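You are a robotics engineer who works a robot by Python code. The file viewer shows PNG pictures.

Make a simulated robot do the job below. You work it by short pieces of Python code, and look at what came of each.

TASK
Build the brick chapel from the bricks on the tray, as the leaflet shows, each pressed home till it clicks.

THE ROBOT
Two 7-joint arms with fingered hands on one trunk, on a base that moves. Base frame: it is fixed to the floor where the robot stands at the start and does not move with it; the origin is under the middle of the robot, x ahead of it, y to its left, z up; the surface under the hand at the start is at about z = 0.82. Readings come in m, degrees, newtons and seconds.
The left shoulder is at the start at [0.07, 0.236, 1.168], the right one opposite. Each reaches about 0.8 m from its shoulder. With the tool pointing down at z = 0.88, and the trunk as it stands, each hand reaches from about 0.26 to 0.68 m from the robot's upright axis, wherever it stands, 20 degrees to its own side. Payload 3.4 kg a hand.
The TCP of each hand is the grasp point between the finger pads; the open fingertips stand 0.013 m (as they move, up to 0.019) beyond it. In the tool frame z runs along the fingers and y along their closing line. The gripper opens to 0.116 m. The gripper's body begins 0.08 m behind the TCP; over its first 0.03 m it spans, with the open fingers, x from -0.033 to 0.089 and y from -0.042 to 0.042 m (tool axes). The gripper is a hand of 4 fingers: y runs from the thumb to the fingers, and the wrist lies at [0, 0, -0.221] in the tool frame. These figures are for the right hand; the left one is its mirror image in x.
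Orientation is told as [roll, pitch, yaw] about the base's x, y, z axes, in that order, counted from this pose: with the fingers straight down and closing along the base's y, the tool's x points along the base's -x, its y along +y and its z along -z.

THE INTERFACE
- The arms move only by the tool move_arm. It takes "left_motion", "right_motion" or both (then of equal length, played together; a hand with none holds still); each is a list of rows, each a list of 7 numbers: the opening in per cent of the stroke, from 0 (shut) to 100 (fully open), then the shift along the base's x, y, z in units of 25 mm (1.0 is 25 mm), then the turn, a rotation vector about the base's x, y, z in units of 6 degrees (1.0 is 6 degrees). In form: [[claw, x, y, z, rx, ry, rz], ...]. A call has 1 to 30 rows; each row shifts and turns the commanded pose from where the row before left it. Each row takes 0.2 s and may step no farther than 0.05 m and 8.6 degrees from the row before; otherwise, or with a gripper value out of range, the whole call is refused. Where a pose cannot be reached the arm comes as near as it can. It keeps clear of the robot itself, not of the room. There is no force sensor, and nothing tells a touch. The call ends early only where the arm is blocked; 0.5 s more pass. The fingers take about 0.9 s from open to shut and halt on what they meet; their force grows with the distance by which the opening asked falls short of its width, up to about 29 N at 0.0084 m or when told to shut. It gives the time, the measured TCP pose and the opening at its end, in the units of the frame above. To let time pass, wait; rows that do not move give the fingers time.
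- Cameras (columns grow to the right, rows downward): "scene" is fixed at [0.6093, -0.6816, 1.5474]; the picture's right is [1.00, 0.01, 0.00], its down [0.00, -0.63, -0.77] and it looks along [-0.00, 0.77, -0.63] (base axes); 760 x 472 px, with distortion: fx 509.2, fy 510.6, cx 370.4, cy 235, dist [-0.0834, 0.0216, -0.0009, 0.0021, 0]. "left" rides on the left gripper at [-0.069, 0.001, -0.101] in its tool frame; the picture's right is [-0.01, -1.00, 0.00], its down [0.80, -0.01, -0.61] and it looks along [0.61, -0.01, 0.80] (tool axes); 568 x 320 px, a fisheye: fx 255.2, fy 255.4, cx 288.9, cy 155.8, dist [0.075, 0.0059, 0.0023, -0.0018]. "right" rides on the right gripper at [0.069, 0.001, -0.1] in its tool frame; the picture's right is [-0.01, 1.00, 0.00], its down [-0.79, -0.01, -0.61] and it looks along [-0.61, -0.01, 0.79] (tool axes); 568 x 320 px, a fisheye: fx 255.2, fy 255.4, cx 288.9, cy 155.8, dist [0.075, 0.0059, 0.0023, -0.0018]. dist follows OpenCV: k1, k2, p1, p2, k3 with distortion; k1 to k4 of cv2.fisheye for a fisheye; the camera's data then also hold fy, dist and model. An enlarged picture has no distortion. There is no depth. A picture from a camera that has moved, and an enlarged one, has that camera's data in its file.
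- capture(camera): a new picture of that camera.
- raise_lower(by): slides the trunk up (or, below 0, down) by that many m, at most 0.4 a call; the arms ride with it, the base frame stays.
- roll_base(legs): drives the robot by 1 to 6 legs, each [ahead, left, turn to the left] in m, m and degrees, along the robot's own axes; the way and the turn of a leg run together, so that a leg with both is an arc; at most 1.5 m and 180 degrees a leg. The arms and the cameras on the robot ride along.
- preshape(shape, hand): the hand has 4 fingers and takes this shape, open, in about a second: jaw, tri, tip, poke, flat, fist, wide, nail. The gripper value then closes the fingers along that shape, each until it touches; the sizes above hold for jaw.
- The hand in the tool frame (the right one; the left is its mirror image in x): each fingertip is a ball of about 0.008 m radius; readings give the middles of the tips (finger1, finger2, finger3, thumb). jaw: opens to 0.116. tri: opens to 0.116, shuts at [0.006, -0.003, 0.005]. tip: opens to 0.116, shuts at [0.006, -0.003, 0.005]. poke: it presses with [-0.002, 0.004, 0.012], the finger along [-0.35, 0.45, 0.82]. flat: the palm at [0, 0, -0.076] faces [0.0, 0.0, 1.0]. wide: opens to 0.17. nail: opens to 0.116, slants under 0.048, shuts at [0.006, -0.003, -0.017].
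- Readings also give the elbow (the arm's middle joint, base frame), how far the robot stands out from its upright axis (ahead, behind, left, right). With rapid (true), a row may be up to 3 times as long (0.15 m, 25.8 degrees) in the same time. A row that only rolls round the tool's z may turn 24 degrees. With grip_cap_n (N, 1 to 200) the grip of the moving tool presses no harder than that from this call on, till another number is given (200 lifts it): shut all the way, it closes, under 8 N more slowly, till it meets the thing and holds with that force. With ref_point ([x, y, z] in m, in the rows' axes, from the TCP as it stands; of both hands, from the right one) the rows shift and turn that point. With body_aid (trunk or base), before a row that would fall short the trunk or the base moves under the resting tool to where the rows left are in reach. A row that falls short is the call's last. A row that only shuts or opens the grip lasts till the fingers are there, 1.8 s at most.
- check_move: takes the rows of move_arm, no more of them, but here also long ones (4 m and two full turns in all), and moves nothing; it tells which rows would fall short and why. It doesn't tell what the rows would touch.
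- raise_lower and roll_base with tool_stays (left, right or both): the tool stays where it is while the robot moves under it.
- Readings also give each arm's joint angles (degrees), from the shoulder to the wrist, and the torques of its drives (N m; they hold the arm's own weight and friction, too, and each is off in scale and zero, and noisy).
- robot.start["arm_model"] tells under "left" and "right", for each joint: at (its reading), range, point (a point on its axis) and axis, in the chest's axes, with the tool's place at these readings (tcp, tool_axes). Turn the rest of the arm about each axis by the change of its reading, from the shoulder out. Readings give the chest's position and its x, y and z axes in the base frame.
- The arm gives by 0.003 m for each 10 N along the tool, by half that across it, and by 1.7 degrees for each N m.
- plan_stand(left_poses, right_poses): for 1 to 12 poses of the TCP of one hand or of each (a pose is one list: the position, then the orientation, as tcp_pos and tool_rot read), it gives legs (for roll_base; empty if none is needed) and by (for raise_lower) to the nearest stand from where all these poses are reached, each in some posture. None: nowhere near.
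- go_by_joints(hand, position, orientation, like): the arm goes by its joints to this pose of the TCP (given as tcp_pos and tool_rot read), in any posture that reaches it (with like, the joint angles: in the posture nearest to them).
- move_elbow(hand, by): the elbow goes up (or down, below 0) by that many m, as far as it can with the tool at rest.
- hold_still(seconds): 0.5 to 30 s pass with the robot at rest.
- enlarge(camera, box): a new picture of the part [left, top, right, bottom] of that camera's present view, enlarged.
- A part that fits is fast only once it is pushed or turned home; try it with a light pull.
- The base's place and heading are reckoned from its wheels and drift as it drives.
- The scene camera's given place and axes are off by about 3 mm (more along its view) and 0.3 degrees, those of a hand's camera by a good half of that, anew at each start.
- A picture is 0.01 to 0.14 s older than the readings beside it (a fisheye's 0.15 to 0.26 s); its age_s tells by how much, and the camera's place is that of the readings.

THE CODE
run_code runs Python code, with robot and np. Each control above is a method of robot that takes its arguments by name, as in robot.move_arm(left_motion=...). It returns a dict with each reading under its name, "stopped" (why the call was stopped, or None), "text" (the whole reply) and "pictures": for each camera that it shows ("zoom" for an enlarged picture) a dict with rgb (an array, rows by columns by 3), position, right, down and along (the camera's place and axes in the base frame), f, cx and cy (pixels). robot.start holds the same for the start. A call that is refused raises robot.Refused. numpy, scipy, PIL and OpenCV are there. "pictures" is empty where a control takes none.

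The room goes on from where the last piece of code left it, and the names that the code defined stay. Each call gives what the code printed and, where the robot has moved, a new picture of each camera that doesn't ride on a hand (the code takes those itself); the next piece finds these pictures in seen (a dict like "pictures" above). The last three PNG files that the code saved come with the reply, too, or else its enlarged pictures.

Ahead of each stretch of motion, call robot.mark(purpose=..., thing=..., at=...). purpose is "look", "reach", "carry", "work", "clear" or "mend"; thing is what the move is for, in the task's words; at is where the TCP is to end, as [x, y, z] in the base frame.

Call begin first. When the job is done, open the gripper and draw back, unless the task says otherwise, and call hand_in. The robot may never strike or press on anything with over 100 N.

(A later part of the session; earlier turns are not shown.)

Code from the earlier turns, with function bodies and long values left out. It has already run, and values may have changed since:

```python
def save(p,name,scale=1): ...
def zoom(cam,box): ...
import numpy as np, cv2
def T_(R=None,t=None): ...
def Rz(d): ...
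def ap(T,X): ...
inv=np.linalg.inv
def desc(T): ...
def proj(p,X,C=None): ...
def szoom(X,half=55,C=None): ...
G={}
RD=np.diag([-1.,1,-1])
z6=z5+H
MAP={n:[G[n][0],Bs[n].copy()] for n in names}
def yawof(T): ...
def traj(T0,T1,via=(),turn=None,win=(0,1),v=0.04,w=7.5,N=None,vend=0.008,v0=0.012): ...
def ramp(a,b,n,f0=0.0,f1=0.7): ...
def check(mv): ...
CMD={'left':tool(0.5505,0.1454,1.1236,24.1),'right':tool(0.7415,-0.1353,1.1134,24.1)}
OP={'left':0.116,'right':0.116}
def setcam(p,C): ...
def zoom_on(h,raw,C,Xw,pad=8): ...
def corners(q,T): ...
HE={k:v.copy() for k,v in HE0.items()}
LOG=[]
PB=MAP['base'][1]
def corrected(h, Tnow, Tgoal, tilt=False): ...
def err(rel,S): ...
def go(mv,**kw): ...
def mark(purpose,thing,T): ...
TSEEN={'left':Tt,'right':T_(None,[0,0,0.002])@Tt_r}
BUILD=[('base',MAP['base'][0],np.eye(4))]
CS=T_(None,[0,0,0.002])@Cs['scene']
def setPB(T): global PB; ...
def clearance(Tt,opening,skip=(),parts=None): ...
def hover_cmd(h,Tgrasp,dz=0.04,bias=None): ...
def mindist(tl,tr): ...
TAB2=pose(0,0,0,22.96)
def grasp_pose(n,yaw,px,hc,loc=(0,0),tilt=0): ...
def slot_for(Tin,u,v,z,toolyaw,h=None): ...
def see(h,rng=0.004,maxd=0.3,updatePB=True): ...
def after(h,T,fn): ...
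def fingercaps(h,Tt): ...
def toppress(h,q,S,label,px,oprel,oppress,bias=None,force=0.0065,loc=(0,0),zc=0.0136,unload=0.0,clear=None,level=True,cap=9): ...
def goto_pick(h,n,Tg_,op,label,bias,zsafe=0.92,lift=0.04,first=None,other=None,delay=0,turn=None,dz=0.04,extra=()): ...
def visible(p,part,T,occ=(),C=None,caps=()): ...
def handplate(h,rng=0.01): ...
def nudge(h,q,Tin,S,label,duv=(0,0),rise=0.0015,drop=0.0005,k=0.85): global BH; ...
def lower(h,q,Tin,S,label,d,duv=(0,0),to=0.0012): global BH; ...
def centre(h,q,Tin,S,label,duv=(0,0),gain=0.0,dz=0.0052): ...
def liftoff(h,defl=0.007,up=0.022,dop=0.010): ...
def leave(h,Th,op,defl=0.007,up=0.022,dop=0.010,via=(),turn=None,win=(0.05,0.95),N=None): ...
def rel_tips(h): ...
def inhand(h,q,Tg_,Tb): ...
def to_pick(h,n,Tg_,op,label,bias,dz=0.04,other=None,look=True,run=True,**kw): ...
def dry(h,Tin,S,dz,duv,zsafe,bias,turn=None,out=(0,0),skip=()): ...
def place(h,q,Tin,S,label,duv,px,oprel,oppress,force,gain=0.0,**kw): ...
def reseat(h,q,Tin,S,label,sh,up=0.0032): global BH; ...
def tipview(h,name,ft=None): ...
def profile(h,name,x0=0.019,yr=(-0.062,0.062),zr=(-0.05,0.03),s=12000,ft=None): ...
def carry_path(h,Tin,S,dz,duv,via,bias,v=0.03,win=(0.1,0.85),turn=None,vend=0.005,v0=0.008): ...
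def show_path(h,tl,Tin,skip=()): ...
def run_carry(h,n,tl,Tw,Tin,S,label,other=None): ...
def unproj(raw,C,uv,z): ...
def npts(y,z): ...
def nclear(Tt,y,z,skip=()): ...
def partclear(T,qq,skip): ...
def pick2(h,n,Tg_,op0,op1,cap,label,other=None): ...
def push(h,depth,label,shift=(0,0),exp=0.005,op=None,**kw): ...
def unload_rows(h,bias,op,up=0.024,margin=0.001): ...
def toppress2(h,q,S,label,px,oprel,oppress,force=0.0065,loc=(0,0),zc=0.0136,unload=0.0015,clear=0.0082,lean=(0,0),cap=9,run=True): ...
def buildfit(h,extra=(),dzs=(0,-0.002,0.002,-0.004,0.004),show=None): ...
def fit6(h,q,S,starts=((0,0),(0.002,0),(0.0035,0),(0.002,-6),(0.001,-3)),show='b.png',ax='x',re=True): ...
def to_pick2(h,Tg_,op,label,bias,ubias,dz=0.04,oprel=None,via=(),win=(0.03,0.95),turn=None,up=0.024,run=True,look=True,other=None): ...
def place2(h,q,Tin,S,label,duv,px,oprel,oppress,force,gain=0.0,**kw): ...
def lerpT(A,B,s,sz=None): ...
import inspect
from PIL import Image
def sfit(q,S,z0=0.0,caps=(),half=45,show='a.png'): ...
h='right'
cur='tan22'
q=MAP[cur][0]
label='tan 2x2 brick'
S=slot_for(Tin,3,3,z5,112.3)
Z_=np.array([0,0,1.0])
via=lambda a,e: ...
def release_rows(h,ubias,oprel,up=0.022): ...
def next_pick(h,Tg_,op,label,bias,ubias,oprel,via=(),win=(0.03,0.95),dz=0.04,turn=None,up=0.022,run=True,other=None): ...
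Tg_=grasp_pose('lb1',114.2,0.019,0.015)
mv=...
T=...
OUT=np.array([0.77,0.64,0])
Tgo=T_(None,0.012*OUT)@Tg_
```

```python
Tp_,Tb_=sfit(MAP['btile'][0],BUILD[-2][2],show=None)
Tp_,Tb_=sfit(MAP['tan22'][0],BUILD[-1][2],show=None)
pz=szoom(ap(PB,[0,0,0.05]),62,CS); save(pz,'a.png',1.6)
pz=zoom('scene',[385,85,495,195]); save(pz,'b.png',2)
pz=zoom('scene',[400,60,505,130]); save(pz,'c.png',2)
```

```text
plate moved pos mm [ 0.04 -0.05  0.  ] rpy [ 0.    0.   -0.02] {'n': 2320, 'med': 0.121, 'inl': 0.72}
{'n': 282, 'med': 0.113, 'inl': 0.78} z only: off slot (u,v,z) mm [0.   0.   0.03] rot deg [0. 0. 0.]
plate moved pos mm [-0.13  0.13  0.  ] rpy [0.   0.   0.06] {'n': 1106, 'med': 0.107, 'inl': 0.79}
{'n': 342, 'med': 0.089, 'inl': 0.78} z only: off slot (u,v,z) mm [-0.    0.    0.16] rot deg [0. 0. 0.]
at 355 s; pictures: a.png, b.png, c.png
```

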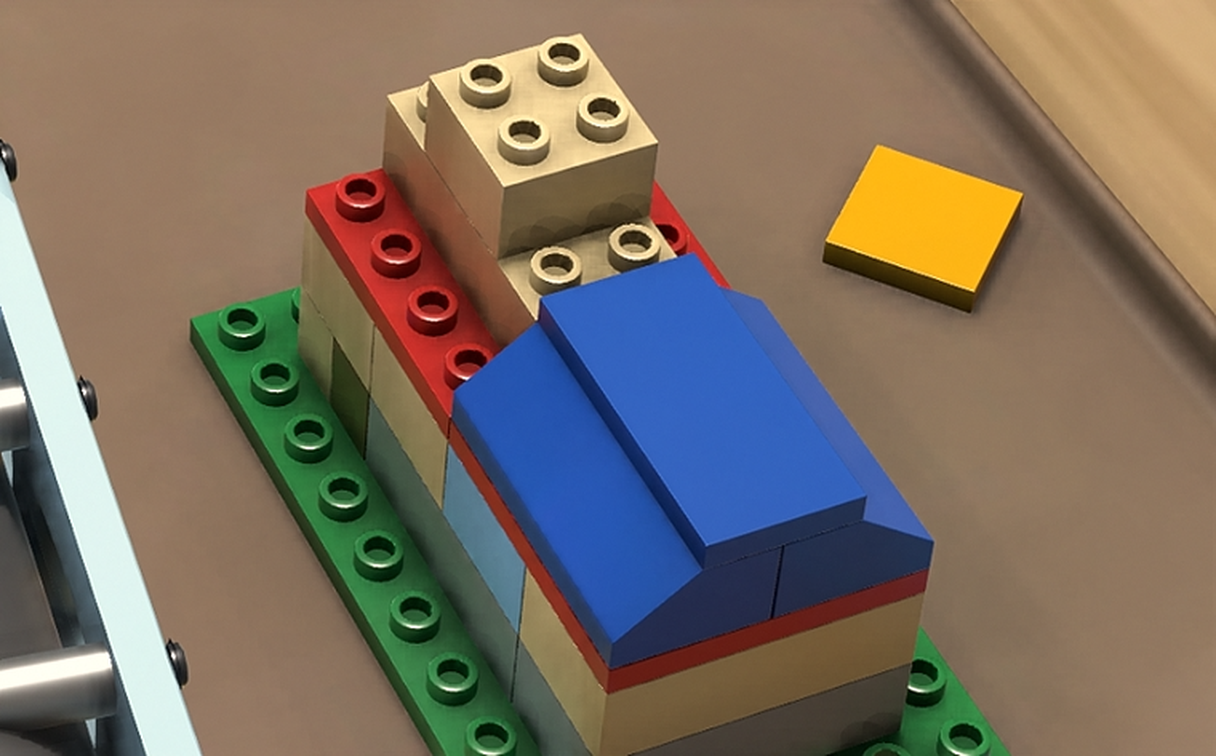

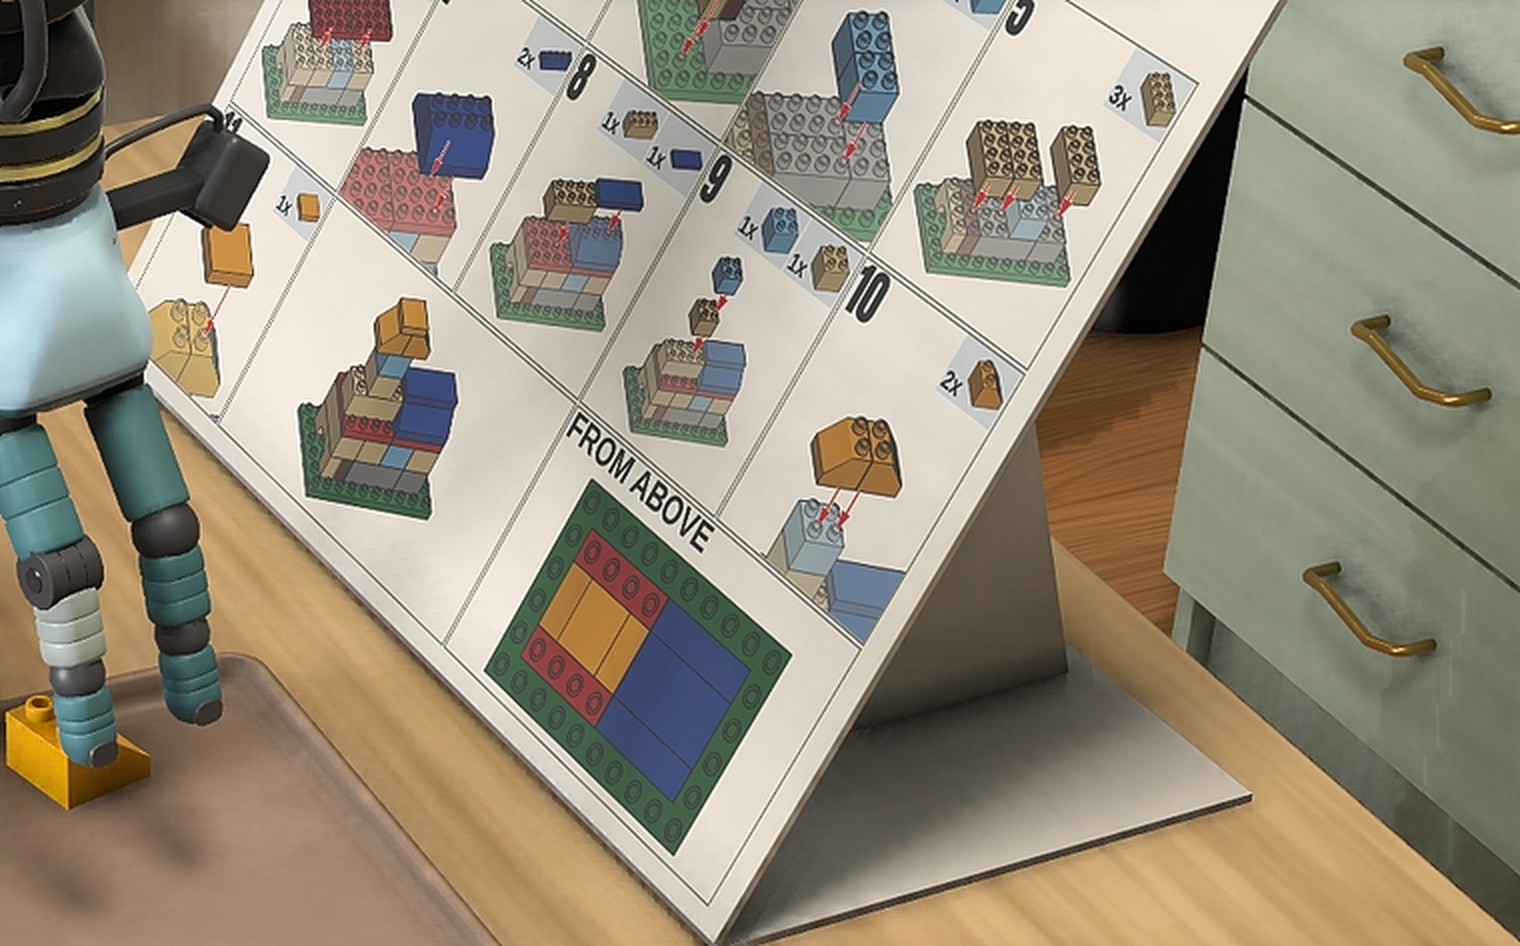

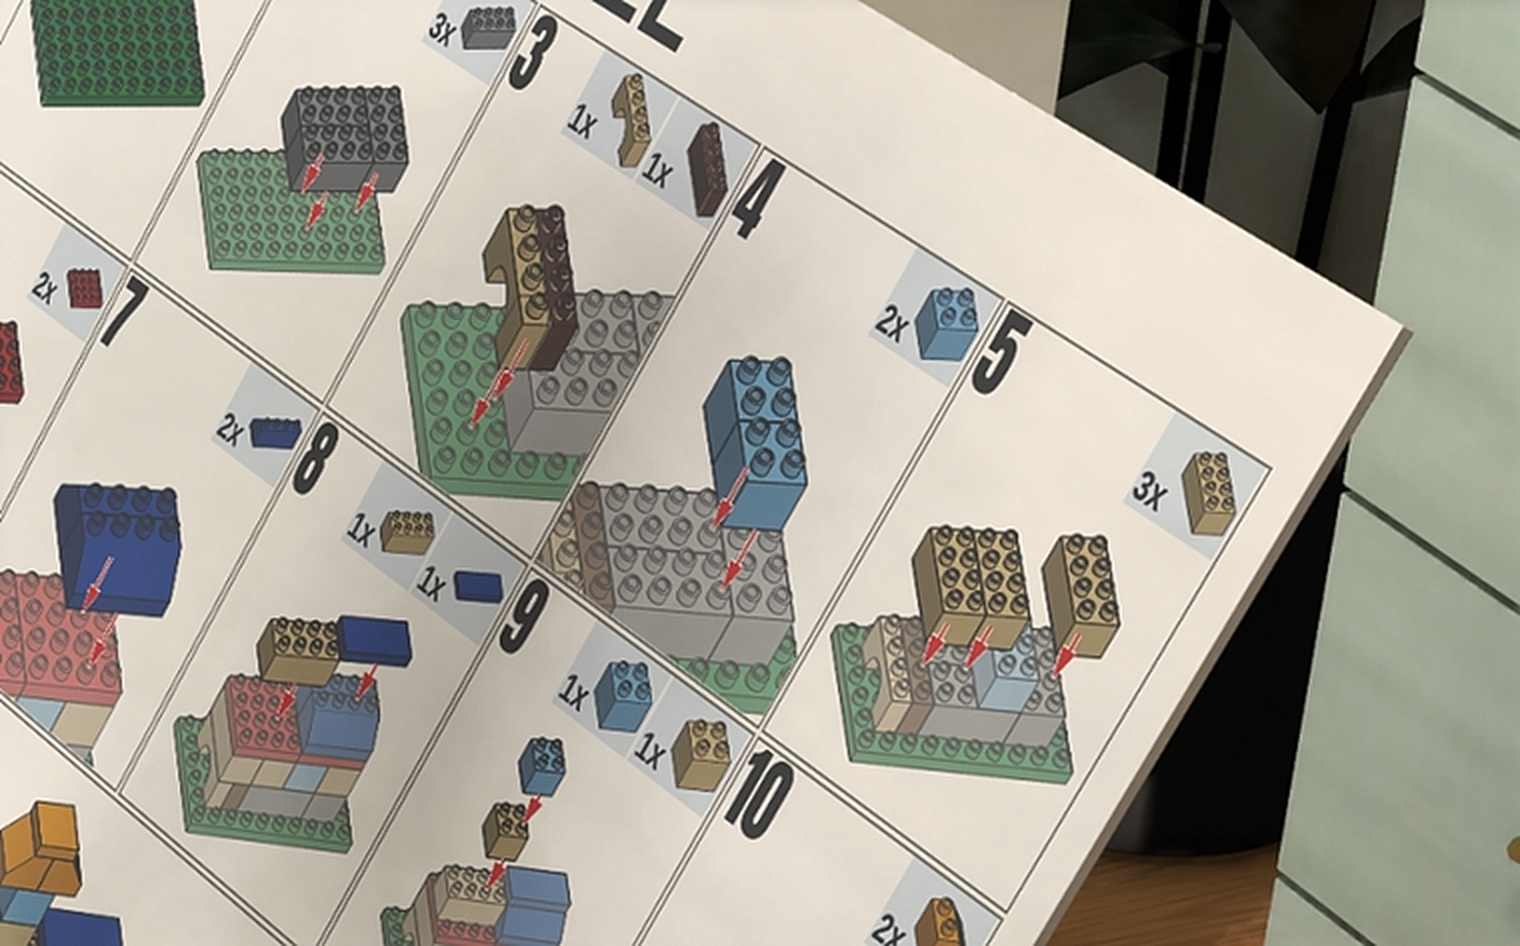

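```python
cur='lb1'; q=MAP[cur][0]; label='light blue 2x2 brick'
Tc=corrected(h,TSEEN[h],Tg_)
tl=traj(CMD[h],Tc,via=[Tc[:3,3]+0.003*OUT+[0,0,0.021],Tc[:3,3]+[0,0,0.010]],vend=0.005,v=0.012)
ops=[OP[h]]*len(tl)+[OP[h],0.012]; tl=tl+[Tc,Tc]
bias=TSEEN[h][:3,3]-CMD[h][:3,3]
print([float(clearance(T_(None,bias)@T,0.045)[0][0]) for T in tl])
mv={h:(tl,ops)}; c=check(mv); print(c); assert c.startswith('every')
mark('reach',label,Tc); go(mv,grip_cap_n=6)
Tin,info=inhand(h,q,Tg_,MAP[cur][1])
```

```text
[12.7, 7.9, 6.5, 6.6, 6.6, 6.6]
every row is in reach (6 rows)
right t=357.2 rows 6 read-cmd mm [-3.2  0.1  0.9] deg [0.  0.2 0.2] open 0.0257 q [63.3, 63.9, -89.9, 142.9, -116.2, 85.0, 79.7]
[[0.0187, 0.0225, 0.0048], [-0.0189, 0.0131, 0.0018], [-0.0194, -0.0124, 0.0026], [0.0184, -0.0215, 0.0038]] [7.62, 2.77, 4.98, 1.2, -0.08, 0.03, -0.03]
in hand pos mm [-17.6   -1.12 -17.17] rpy [ -0.23  -1.1  -89.96] {'n': 292, 'med': 0.038, 'inl': 0.98}
at 357 s; pictures: scene, g.png
```

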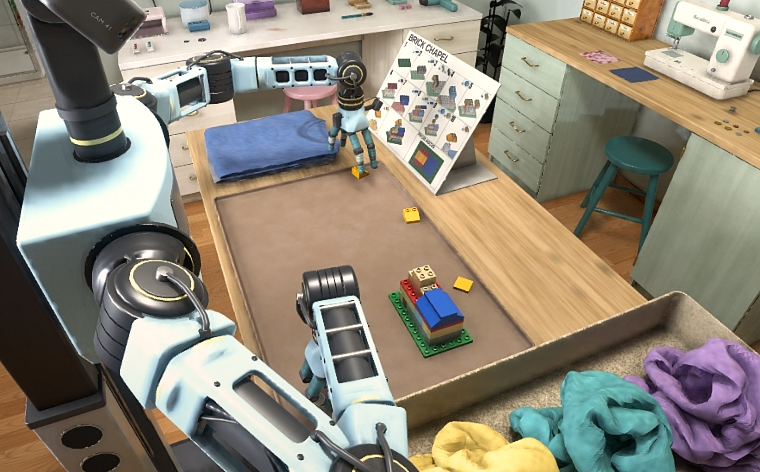

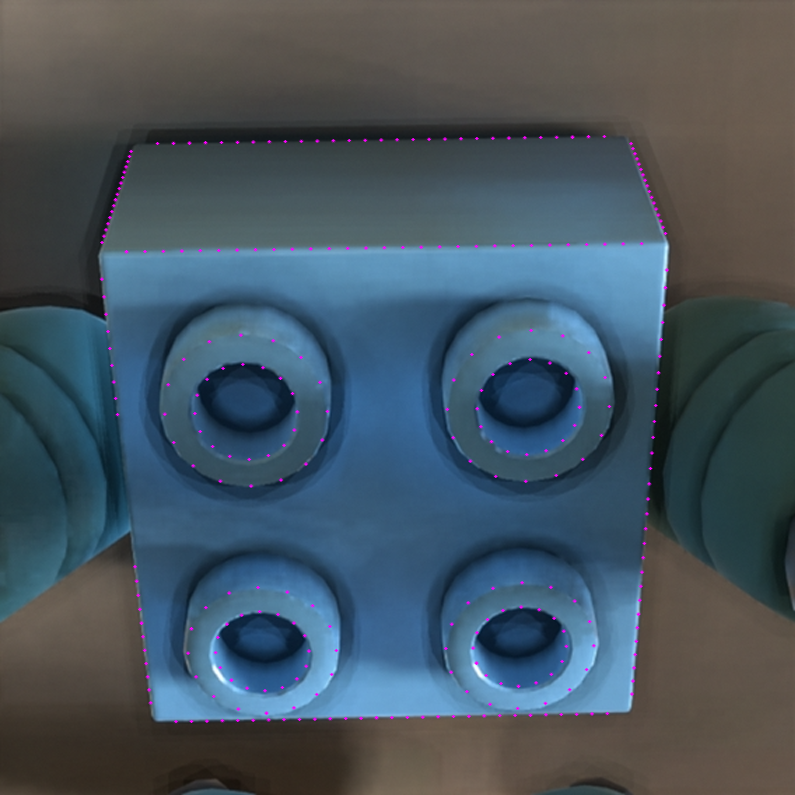

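```python
S=slot_for(Tin,3,3,z6,112.3); print(desc(S))
via=lambda a,e:[a+0.014*Z_+0.003*OUT, a+0.06*Z_+0.05*OUT, np.r_[(0.3*a+0.7*e)[:2],e[2]+0.02], e+0.012*Z_]
tl,Tw=carry_path(h,Tin,S,0.0075,(0,0),via,(-0.0021,-0.0012,-0.0004),v=0.028,win=(0.12,0.92))
show_path(h,tl,Tin,skip=(cur,))
pc=[partclear(T_(None,[-0.002,-0.0012,0])@T@Tin,q,(cur,)) for T in tl]; print(pc)
if min(a for a,b in pc[:-1])>8:
    if cur not in G: G[cur]=[q,MAP[cur][1]]
    Tg,Tin,rel=run_carry(h,cur,tl,Tw,Tin,S,label)
```

```text
pos mm [-32.    0.   89.6] rpy [ 0.  0. 90.]
every row is in reach (13 rows) 0.454
[ 0.57   -0.2139  0.853 ] 114.2 uvz [11.7 -9.7 13.8] [(110.6, 'base')]
[ 0.5829 -0.2032  0.8718] 114.2 uvz [11.4 -8.7 32.6] [(97.5, 'bs2')]
[ 0.5971 -0.1892  0.8892] 114.0 uvz [10.9 -7.5 50. ] [(82.8, 'bs2')]
[ 0.6101 -0.171   0.9035] 113.8 uvz [10.1 -6.4 64.3] [(71.3, 'bs2')]
[ 0.6224 -0.1509  0.9159] 113.5 uvz [ 9.3 -5.2 76.7] [(63.7, 'bs2')]
[ 0.6341 -0.1299  0.9271] 113.2 uvz [ 8.3 -4.  87.9] [(57.5, 'bs2')]
[ 0.6458 -0.1082  0.9372] 113.0 uvz [ 7.3 -2.8 98. ] [(50.9, 'bs2')]
[ 0.6581 -0.0862  0.9457] 112.7 uvz [  6.4  -1.6 106.5] [(41.1, 'tan22')]
[ 0.6712 -0.0639  0.9515] 112.4 uvz [  5.4  -0.3 112.4] [(31.6, 'tan22')]
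[ 0.6854 -0.0415  0.953 ] 112.2 uvz [  4.4   1.  113.8] [(24.5, 'tan22')]
[ 0.6989 -0.0215  0.9498] 112.1 uvz [  3.6   2.3 110.7] [(21.2, 'tan22')]
[ 0.7076 -0.0088  0.9446] 112.1 uvz [  3.    3.1 105.4] [(16.0, 'tan22')]
[ 0.7085 -0.0074  0.9367] 112.1 uvz [ 3.   3.1 97.5] [(8.1, 'tan22')]
[(142.7, 'base'), (128.4, 'base'), (114.8, 'base'), (103.6, 'base'), (85.6, 'bs2'), (68.0, 'bs2'), (53.4, 'bs2'), (43.0, 'bs2'), (32.2, 'tan22'), (20.6, 'tan22'), (17.0, 'tan22'), (11.5, 'tan22'), (3.5, 'tan22')]
right t=360.3 rows 13 read-cmd mm [-2.2  0.5  0.5] deg [-0.   0.1  0.1] open 0.0251 q [81.3, 20.1, -80.1, 85.2, -98.8, 96.0, 65.7]
build {'n': 810, 'med': 0.071, 'inl': 0.84} tcp-cmd mm [-1.89 -1.39  0.77] rot [-0.44  0.21  0.29]
held {'n': 287, 'med': 0.054, 'inl': 0.94} in hand pos mm [-17.76  -0.82 -17.77] rpy [ -1.2    0.01 -89.87]
off slot (u,v,z) mm [ 0.51 -0.2   8.17] rot deg [-0.36 -1.53  0.38]
[14.35, 0.54, 6.83, 0.46, -0.19, -0.03, -0.06] [[0.0187, 0.0225, 0.0048], [-0.0189, 0.0131, 0.0018], [-0.0194, -0.0114, 0.0023], [0.0188, -0.0205, 0.0054]]
at 360 s; pictures: scene, a.png
```

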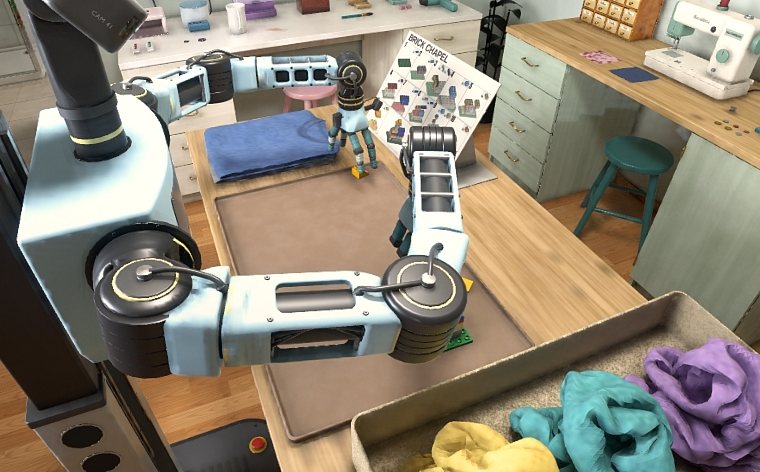

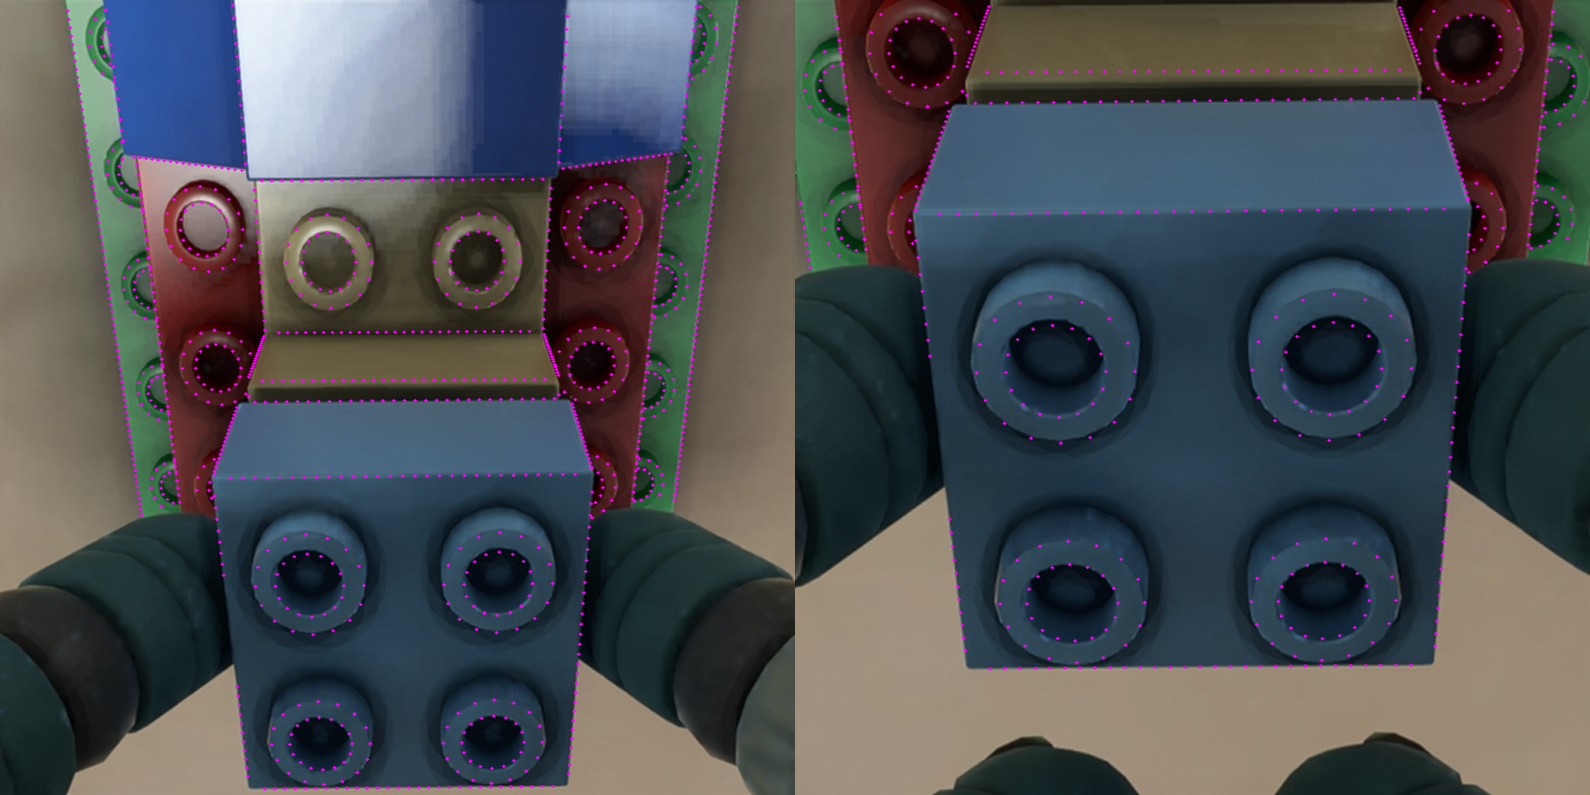

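```python
d,r_=err(rel,S)
Tg,Tin,rel,d,r_=lower(h,q,Tin,S,label,np.array(d)+[0.5,0,0],(0,0),to=0.0016)
```

```text
off slot (u,v,z) mm [ 0.51 -0.2   8.17] rot deg [-0.36 -1.53  0.38]
right t=361.2 rows 3 read-cmd mm [-1.2  0.3  1.4] deg [-0.   0.   0.1] open 0.0252 q [80.9, 19.9, -80.5, 84.9, -99.3, 95.4, 65.6]
build {'n': 811, 'med': 0.059, 'inl': 0.83} tcp-cmd mm [-0.96 -2.41  3.  ] rot [0.27 0.3  0.18]
held {'n': 286, 'med': 0.053, 'inl': 0.94} in hand pos mm [-17.75  -0.86 -17.39] rpy [ -0.78  -0.46 -89.98]
off slot (u,v,z) mm [0.99 0.45 4.  ] rot deg [ 0.29 -0.42  0.14]
[12.35, -0.68, 5.27, 0.28, 0.07, -0.42, -0.08]
at 361 s; pictures: scene, a.png
```

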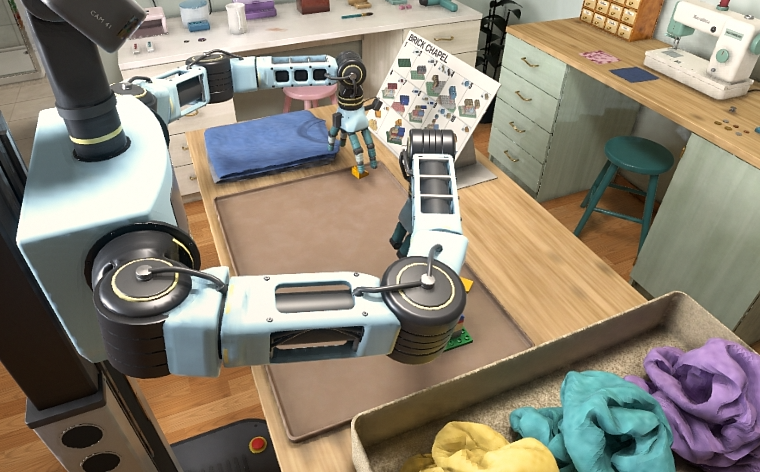

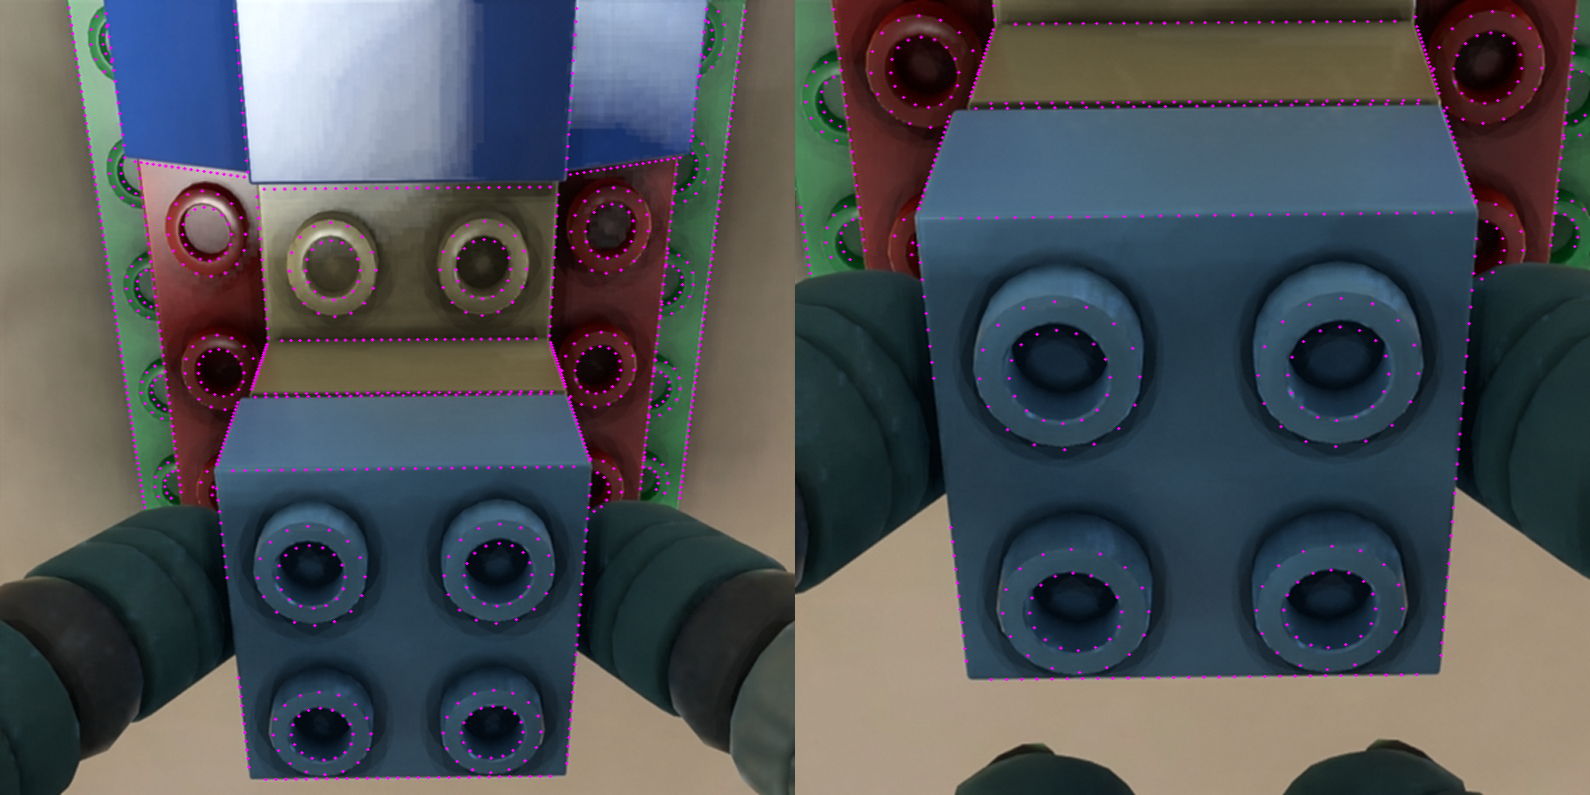

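```python
Tg,Tin,rel,d,r_=reseat(h,q,Tin,S,label,(-0.0009,-0.0004),up=0.0026)
```

```text
right t=362.2 rows 4 read-cmd mm [-2.5 -0.5  1.7] deg [-0.1 -0.   0.2] open 0.0252 q [80.9, 19.8, -80.5, 85.0, -99.3, 95.5, 65.8]
build {'n': 780, 'med': 0.071, 'inl': 0.84} tcp-cmd mm [-1.63 -1.3   1.8 ] rot [-0.37  0.02  0.32]
held {'n': 293, 'med': 0.051, 'inl': 0.92} in hand pos mm [-18.27  -0.92 -17.32] rpy [ -2.54  -0.32 -90.13]
off slot (u,v,z) mm [-0.47 -0.03  3.09] rot deg [ 0.16 -2.88  0.14]
[12.64, -1.07, 6.11, 0.46, 0.24, -0.32, -0.06]
at 362 s; pictures: scene, a.png
```

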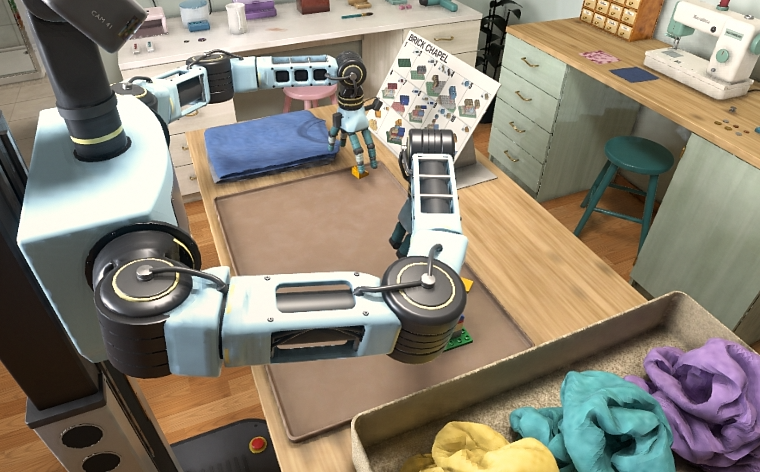

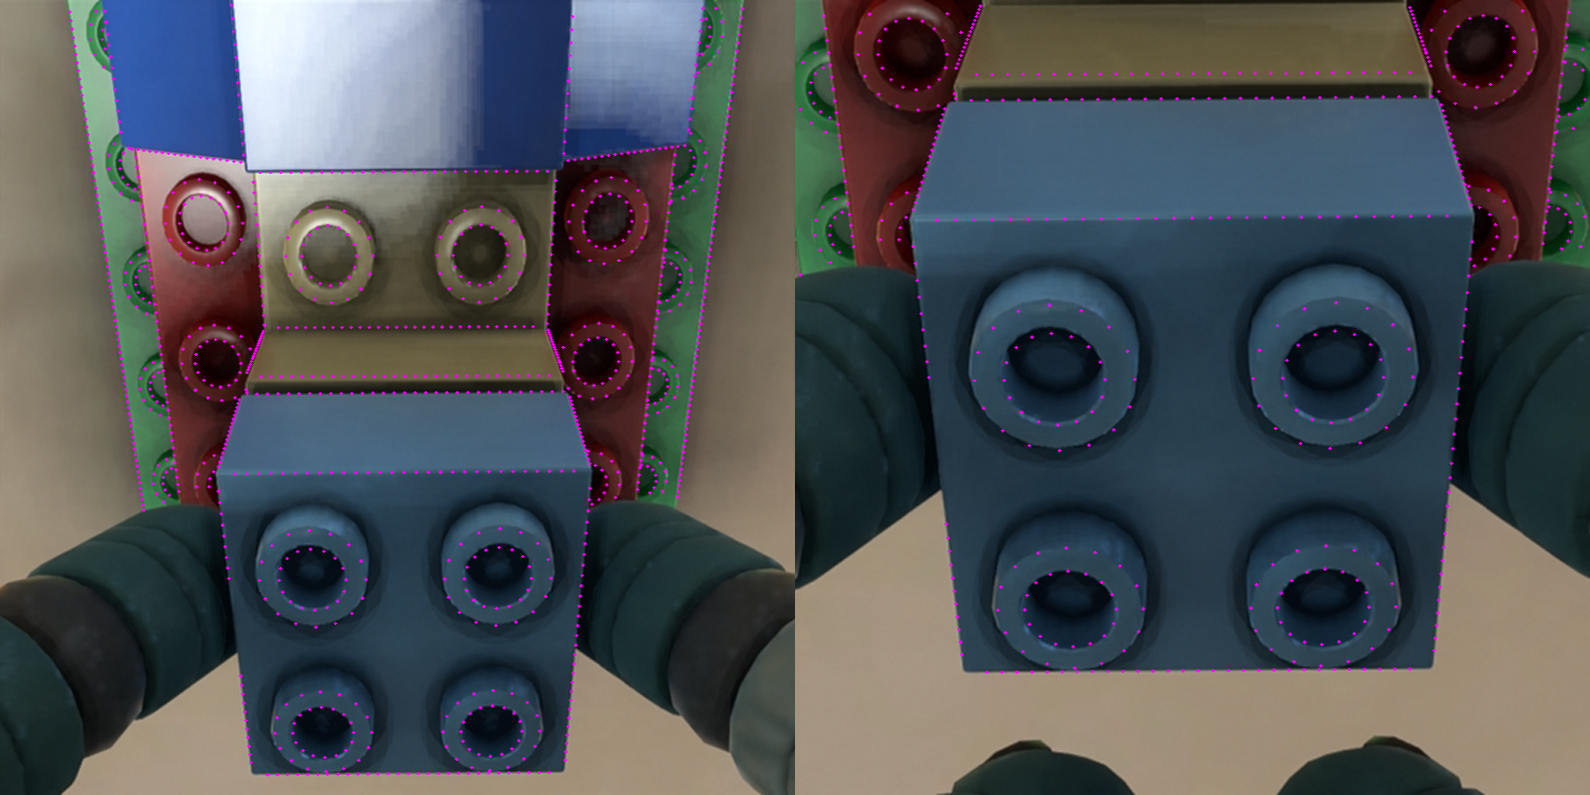

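```python
push(h,0.0092,label,shift=(0.0004,0),exp=0.0055,op=0.006,grip_cap_n=16)
Tg,T,d,r_=fit6(h,q,S,starts=((0,0),(0.0015,0),(0.003,0)))
print('in hand',desc(inv(T_(RD))@T))
```

```text
right t=363.1 rows 4 read-cmd mm [-2.9  0.   6.3] deg [-0.1 -0.2  0.1] open 0.026 q [80.4, 19.6, -80.9, 84.5, -99.8, 94.9, 65.6]
build {'n': 771, 'med': 0.122, 'inl': 0.71} -0.002 tcp-cmd mm [-1.62 -1.23  5.91] rot [-0.04  0.08  0.32]
{'n': 254, 'med': 0.043, 'inl': 0.91} off slot (u,v,z) mm [-0.29  0.04 -0.34] rot deg [ 0.77 -1.06  0.1 ]
[8.29, -1.64, 2.98, 0.16, 0.48, -0.65, -0.08] [[0.0182, 0.0204, 0.0033], [-0.0186, 0.006, -0.0009], [-0.0192, -0.0052, -0.0011], [0.0198, -0.0213, 0.0026]]
in hand pos mm [-18.21  -0.94 -15.55] rpy [ -1.06  -0.86 -90.17]
at 363 s; pictures: scene, b.png
```

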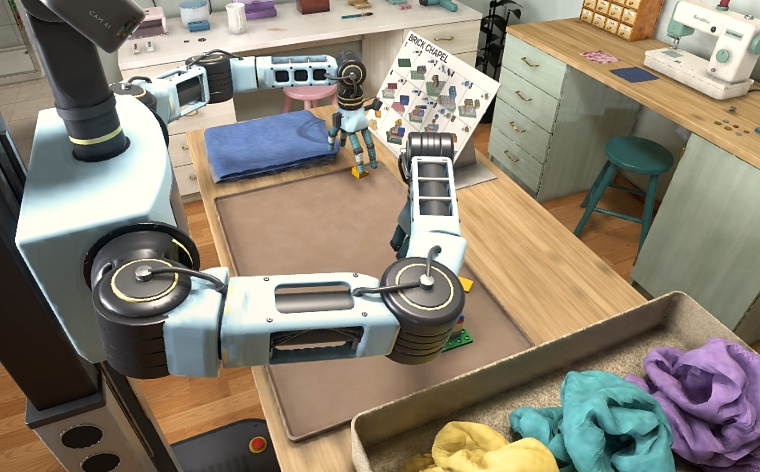

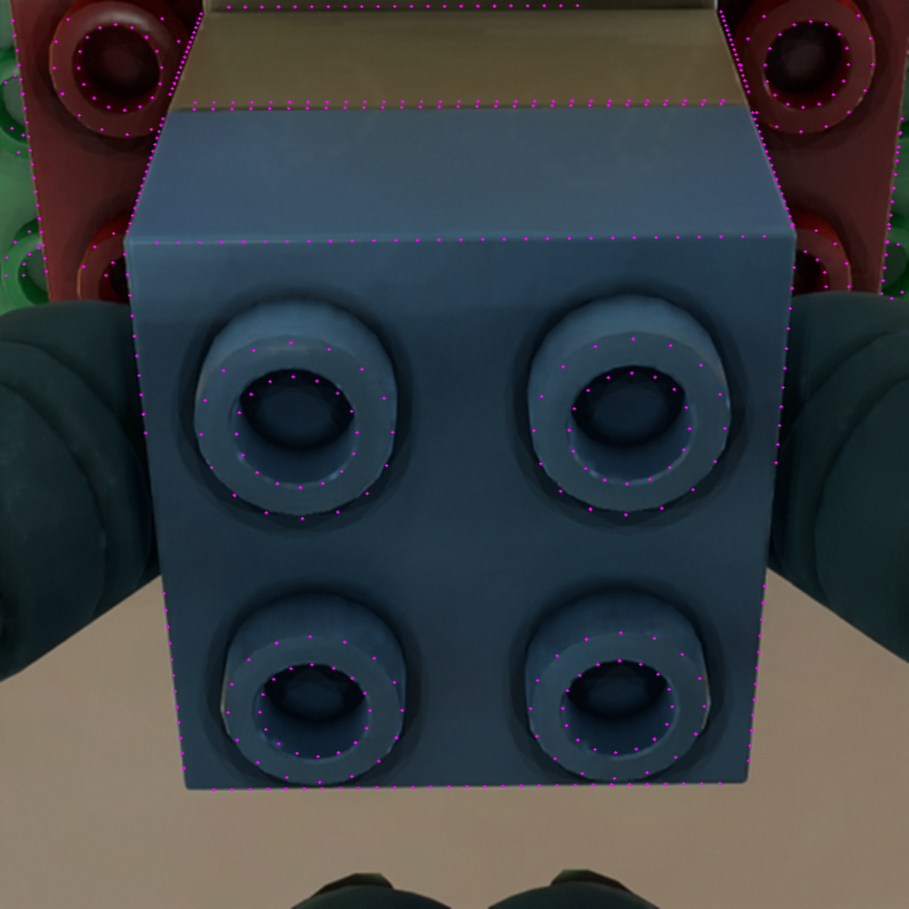

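```python
BUILD.append((cur,q,S)); setPB(PB)
To=MAP['otile'][1]; print(desc(To),desc(inv(PB)@To),desc(inv(TAB2)@To))
sh=np.array([0.3975,-0.355,1.168])
for psi in (63.2,153.2,243.2,333.2):
    for px in (0.019,-0.019):
        R=Rz(psi)@RD; Tt=T_(R,To[:3,3]-R@np.array([px,0,0])+[0,0,-0.007])
        w=Tt[:3,3]+[0,0,0.221]
        tn=[np.round(ap(inv(TAB2)@Tt,[x,y,0])[0],3) for x in (-0.019,0.019) for y in (-0.021,0.021)]
        print(psi,px,'reach',round(np.linalg.norm(w-sh),3),nclear(Tt,0.021,-0.017,skip=('otile',)),'tips n',tn,'cam uv',np.round(ap(inv(PB)@Tt,[0.075,0,-0.1]),3))
```

```text
pos mm [802.22  31.33 822.  ] rpy [  0.     0.   -26.83] pos mm [-50.53 102.65   0.  ] rpy [ 0.    0.   41.06] pos mm [ 750.88 -284.08  822.  ] rpy [  0.     0.   -49.79]
63.2 0.019 reach 0.592 [(19.1, 'base'), (32.7, 'tan2'), (32.8, 'arch')] tips n [np.float64(0.793), np.float64(0.766), np.float64(0.764), np.float64(0.737)] cam uv [-0.014  0.06   0.093]
63.2 -0.019 reach 0.557 [(-4.6, 'tan2'), (-3.6, 'arch'), (-1.3, 'base')] tips n [np.float64(0.764), np.float64(0.737), np.float64(0.735), np.float64(0.708)] cam uv [0.011 0.032 0.093]
153.2 0.019 reach 0.569 [(-11.5, 'tan2'), (-8.1, 'brown'), (-4.2, 'tan3')] tips n [np.float64(0.742), np.float64(0.71), np.float64(0.767), np.float64(0.735)] cam uv [-0.008  0.139  0.093]
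153.2 -0.019 reach 0.581 [(13.0, 'base'), (13.5, 'tan3'), (13.8, 'gray2')] tips n [np.float64(0.767), np.float64(0.735), np.float64(0.791), np.float64(0.759)] cam uv [0.02  0.164 0.093]
243.2 0.019 reach 0.557 [(-4.6, 'tan2'), (-3.6, 'arch'), (-1.3, 'base')] tips n [np.float64(0.708), np.float64(0.735), np.float64(0.737), np.float64(0.764)] cam uv [-0.087  0.145  0.093]
243.2 -0.019 reach 0.592 [(19.1, 'base'), (32.7, 'tan2'), (32.8, 'arch')] tips n [np.float64(0.737), np.float64(0.764), np.float64(0.766), np.float64(0.793)] cam uv [-0.112  0.173  0.093]
333.2 0.019 reach 0.581 [(13.0, 'base'), (13.5, 'tan3'), (13.8, 'gray2')] tips n [np.float64(0.759), np.float64(0.791), np.float64(0.735), np.float64(0.767)] cam uv [-0.093  0.066  0.093]
333.2 -0.019 reach 0.569 [(-11.5, 'tan2'), (-8.1, 'brown'), (-4.2, 'tan3')] tips n [np.float64(0.735), np.float64(0.767), np.float64(0.71), np.float64(0.742)] cam uv [-0.121  0.041  0.093]
at 363 s; pictures: none, as the robot has not moved
```

```python
import cv2
Tt,pics,items,C2,raw=see('left',updatePB=False)
qo,To2=MAP['os2']; print(desc(inv(TAB2)@To2))
c=(inv(TAB2)@To2)[:3,3]
def drawl(p,lines,sc=1.6):
    im=cv2.resize(np.ascontiguousarray(p['rgb']),None,fx=sc,fy=sc,interpolation=cv2.INTER_CUBIC)
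    for X,col in lines:
        u=proj(p,X)
        for a in u: cv2.circle(im,(int(round((a[0]+0.5)*sc-0.5)),int(round((a[1]+0.5)*sc-0.5))),1,col,-1)
    return im
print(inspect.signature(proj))
ns=np.linspace(c[0]-0.06,c[0]+0.02,25)
L=[(ap(TAB2,np.c_[ns,np.full(25,t),np.full(25,z)]),col) for t,z,col in ((0.195,0.822,(255,0,0)),(0.200,0.822,(0,255,0)),(0.200,0.830,(0,0,255)),(0.205,0.830,(255,255,0)),(0.210,0.830,(0,255,255)))]
p=zoom_on('left',raw,C2,np.vstack([l[0] for l in L]+[corners(qo,To2)]),pad=4)
Image.fromarray(drawl(p,L)).save('a.png')
ps=szoom(ap(TAB2,[c[0]-0.02,0.19,0.825]),22,CS); setcam(ps,CS)
Image.fromarray(drawl(ps,L)).save('b.png')
```

```text
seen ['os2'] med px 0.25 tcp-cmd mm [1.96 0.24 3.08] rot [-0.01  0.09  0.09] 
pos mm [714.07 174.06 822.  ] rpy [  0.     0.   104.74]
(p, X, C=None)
at 363 s; pictures: a.png, b.png
```

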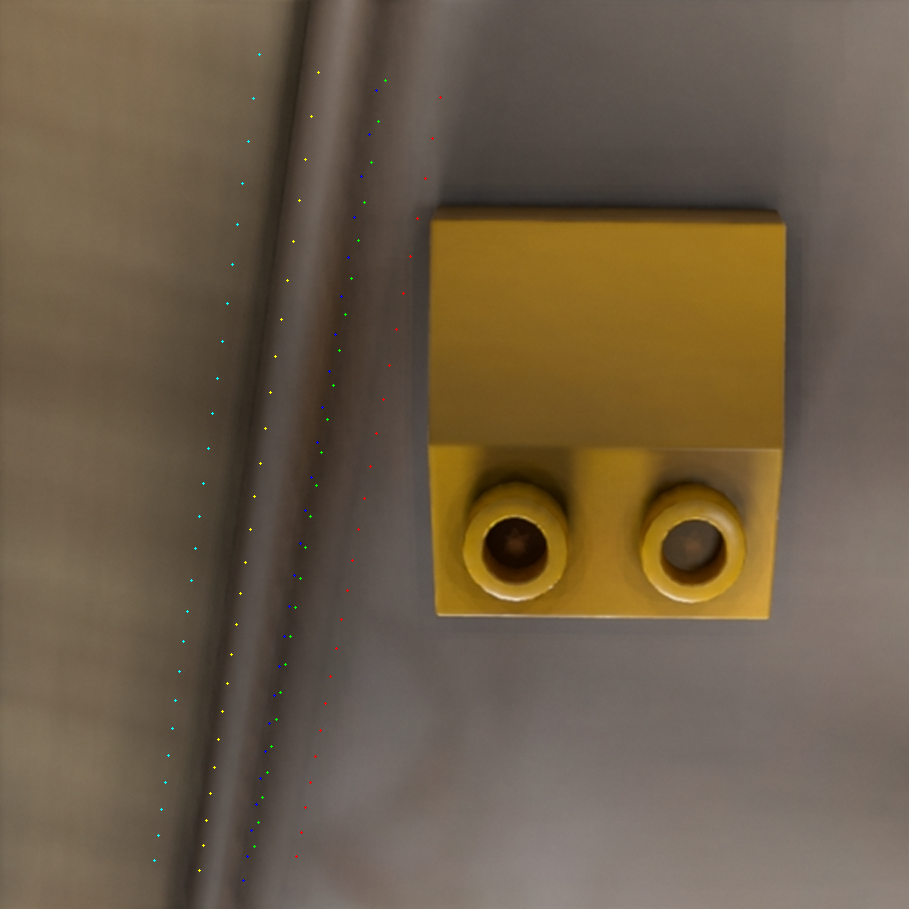

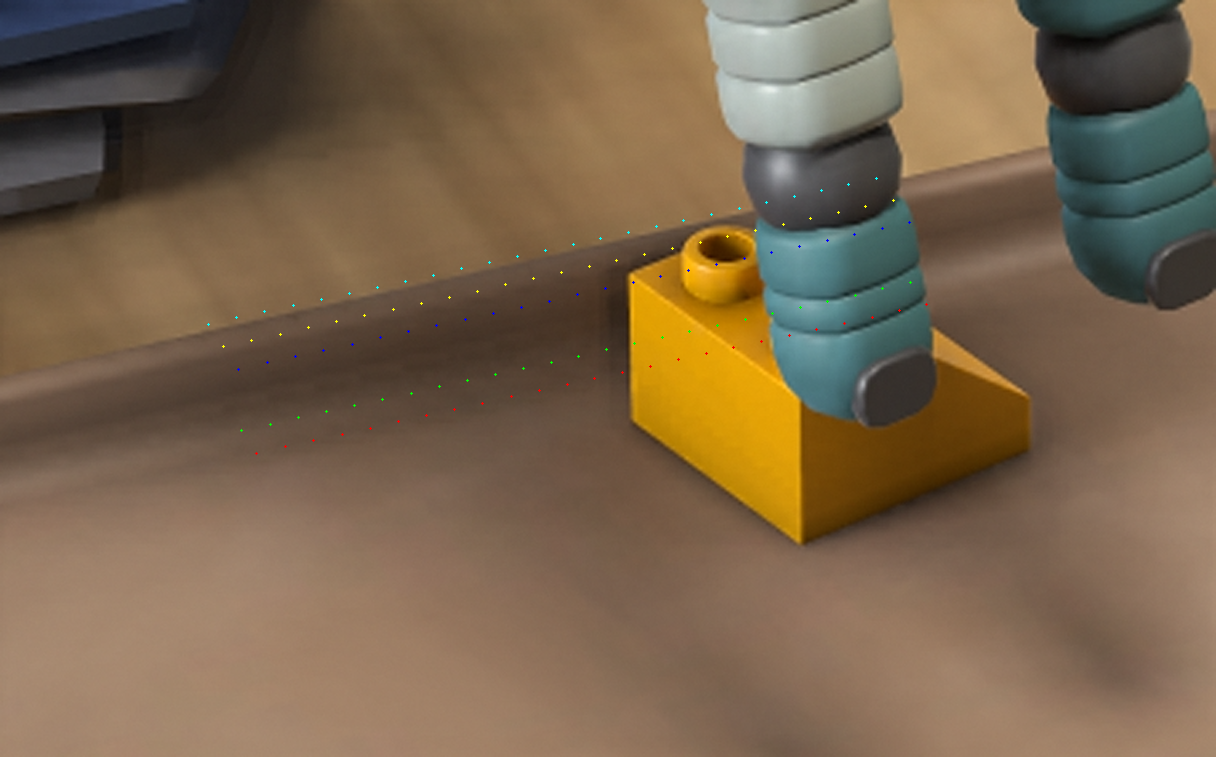

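```python
for l in LOG:
    if l['h']=='left':
        Ts=l['C']@inv(HE['left'])
        if (l['read'][2,3]-l['cmd'][2,3])<0.0045 and l['cmd'][1,3]>0.05: print(np.round(l['cmd'][:3,3],2),round(yawof(l['cmd'])),'seen-read',np.round((Ts[:3,3]-l['read'][:3,3])*1e3,1),'seen-cmd',np.round((Ts[:3,3]-l['cmd'][:3,3])*1e3,1))
h='right'
tr,opr=release_rows(h,(-0.0018,-0.0012,0.0),0.046,up=0.028); a=tr[-1]
Tp=T_(Rz(112)@RD,[0.603,-0.243,0.985])
t2=traj(a,Tp,via=[a[:3,3]+[-0.002,-0.002,0.008],[0.665,-0.09,0.975]],v0=0.018)
tr+=t2; opr+=[0.046]*len(t2)
print([float(clearance(T,o)[0][0]) for T,o in zip(tr,opr)])
mv={h:(tr,opr)}; c=check(mv); print(c); assert c.startswith('every')
mark('clear','light blue 2x2 brick',Tp); go(mv)
mark('reach','orange slope',CMD['left'])
r=robot.preshape(shape='jaw',hand='left'); print(r['text'][:300]); OP['left']=0.116
Tp_,Tb_=sfit(MAP['lb1'][0],BUILD[-1][2])
```

```text
[0.59 0.28 0.88] 51 seen-read [ 3.  -0.2 -1.3] seen-cmd [ 2.9 -1.5 -0.8]
[0.59 0.28 0.84] 51 seen-read [ 1.2 -0.3 -1.3] seen-cmd [ 0.8 -2.9  3.1]
[0.59 0.28 0.88] 51 seen-read [ 1.9 -0.2 -3.4] seen-cmd [ 0.2 -1.3 -1.5]
[0.5  0.27 0.9 ] 65 seen-read [ 2.5  0.9 -0.8] seen-cmd [0.5 2.  1.8]
[0.5  0.26 0.87] 65 seen-read [ 1.1  2.3 -1.1] seen-cmd [1.2 0.6 0.3]
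[0.52 0.16 0.88] -49 seen-read [ 1.3 -1.4 -1.3] seen-cmd [-0.3 -2.6  0.7]
[0.61 0.19 0.88] 40 seen-read [ 2.7 -0.6 -0.2] seen-cmd [ 1.4 -1.4  0.4]
[0.56 0.09 0.88] 81 seen-read [ 0.9  0.3 -0.8] seen-cmd [-0.4  0.1  1.1]
[0.45 0.35 0.88] 116 seen-read [ 1.6  2.6 -1.7] seen-cmd [0.9 0.3 0.7]
[0.39 0.21 0.88] 141 seen-read [-0.1  1.9 -1.2] seen-cmd [-2.7  1.7 -0. ]
[0.39 0.21 0.88] 141 seen-read [ 0.3  1.4 -1.7] seen-cmd [-2.   0.9 -0. ]
[0.39 0.21 0.88] 141 seen-read [-0.6  1.8 -1.3] seen-cmd [-2.   0.4  0.1]
[0.31 0.31 0.88] -29 seen-read [ 0.3  1.  -1.4] seen-cmd [-0.7  1.4  1.9]
[0.67 0.3  0.87] 126 seen-read [ 1.6 -0.1 -0.5] seen-cmd [ 2.6 -1.   1.6]
[0.57 0.42 0.89] 38 seen-read [ 2.   2.  -1.8] seen-cmd [1.5 1.5 2.4]
[0.57 0.42 0.89] 38 seen-read [ 4.2  1.3 -0.9] seen-cmd [2.  0.2 3.1]
unload [ 0.2 -0.   5.9]
[-2.0, 6.0, 6.0, 12.5, 16.7, 21.8, 32.2, 60.5, 89.0, 106.8, 124.2, 138.0, 146.5]
every row is in reach (13 rows)
right t=366.2 rows 13 read-cmd mm [-2.6  0.7 -1.1] deg [0.3 0.  0.3] open 0.0463 q [77.5, 72.7, -67.7, 144.1, -83.9, 98.8, 72.8]
time: 367.1
left_tcp_pos: [0.5667, 0.4222, 0.8922]
left_tool_rot: [0.4, 0.1, 37.8]
left_opening: 0.1158
left_shape: jaw
left_fingertips: [[-0.0186, 0.0654, 0.0051], [0.0193, 0.0669, 0.0055], [0.0192, -0.0659, 0.0046], [-0.0189, -0.0663, 0.0047]]
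left_joint angles: [74.2, 56.4, -75.4, 70.9, -98.9, 88
plate moved pos mm [-0.12  0.11  0.  ] rpy [ 0.    0.   -0.09] {'n': 803, 'med': 0.116, 'inl': 0.79}
{'n': 344, 'med': 0.094, 'inl': 0.86} z only: off slot (u,v,z) mm [0.   0.   0.27] rot deg [ 0.  0. -0.]
at 367 s; pictures: scene, a.png
```

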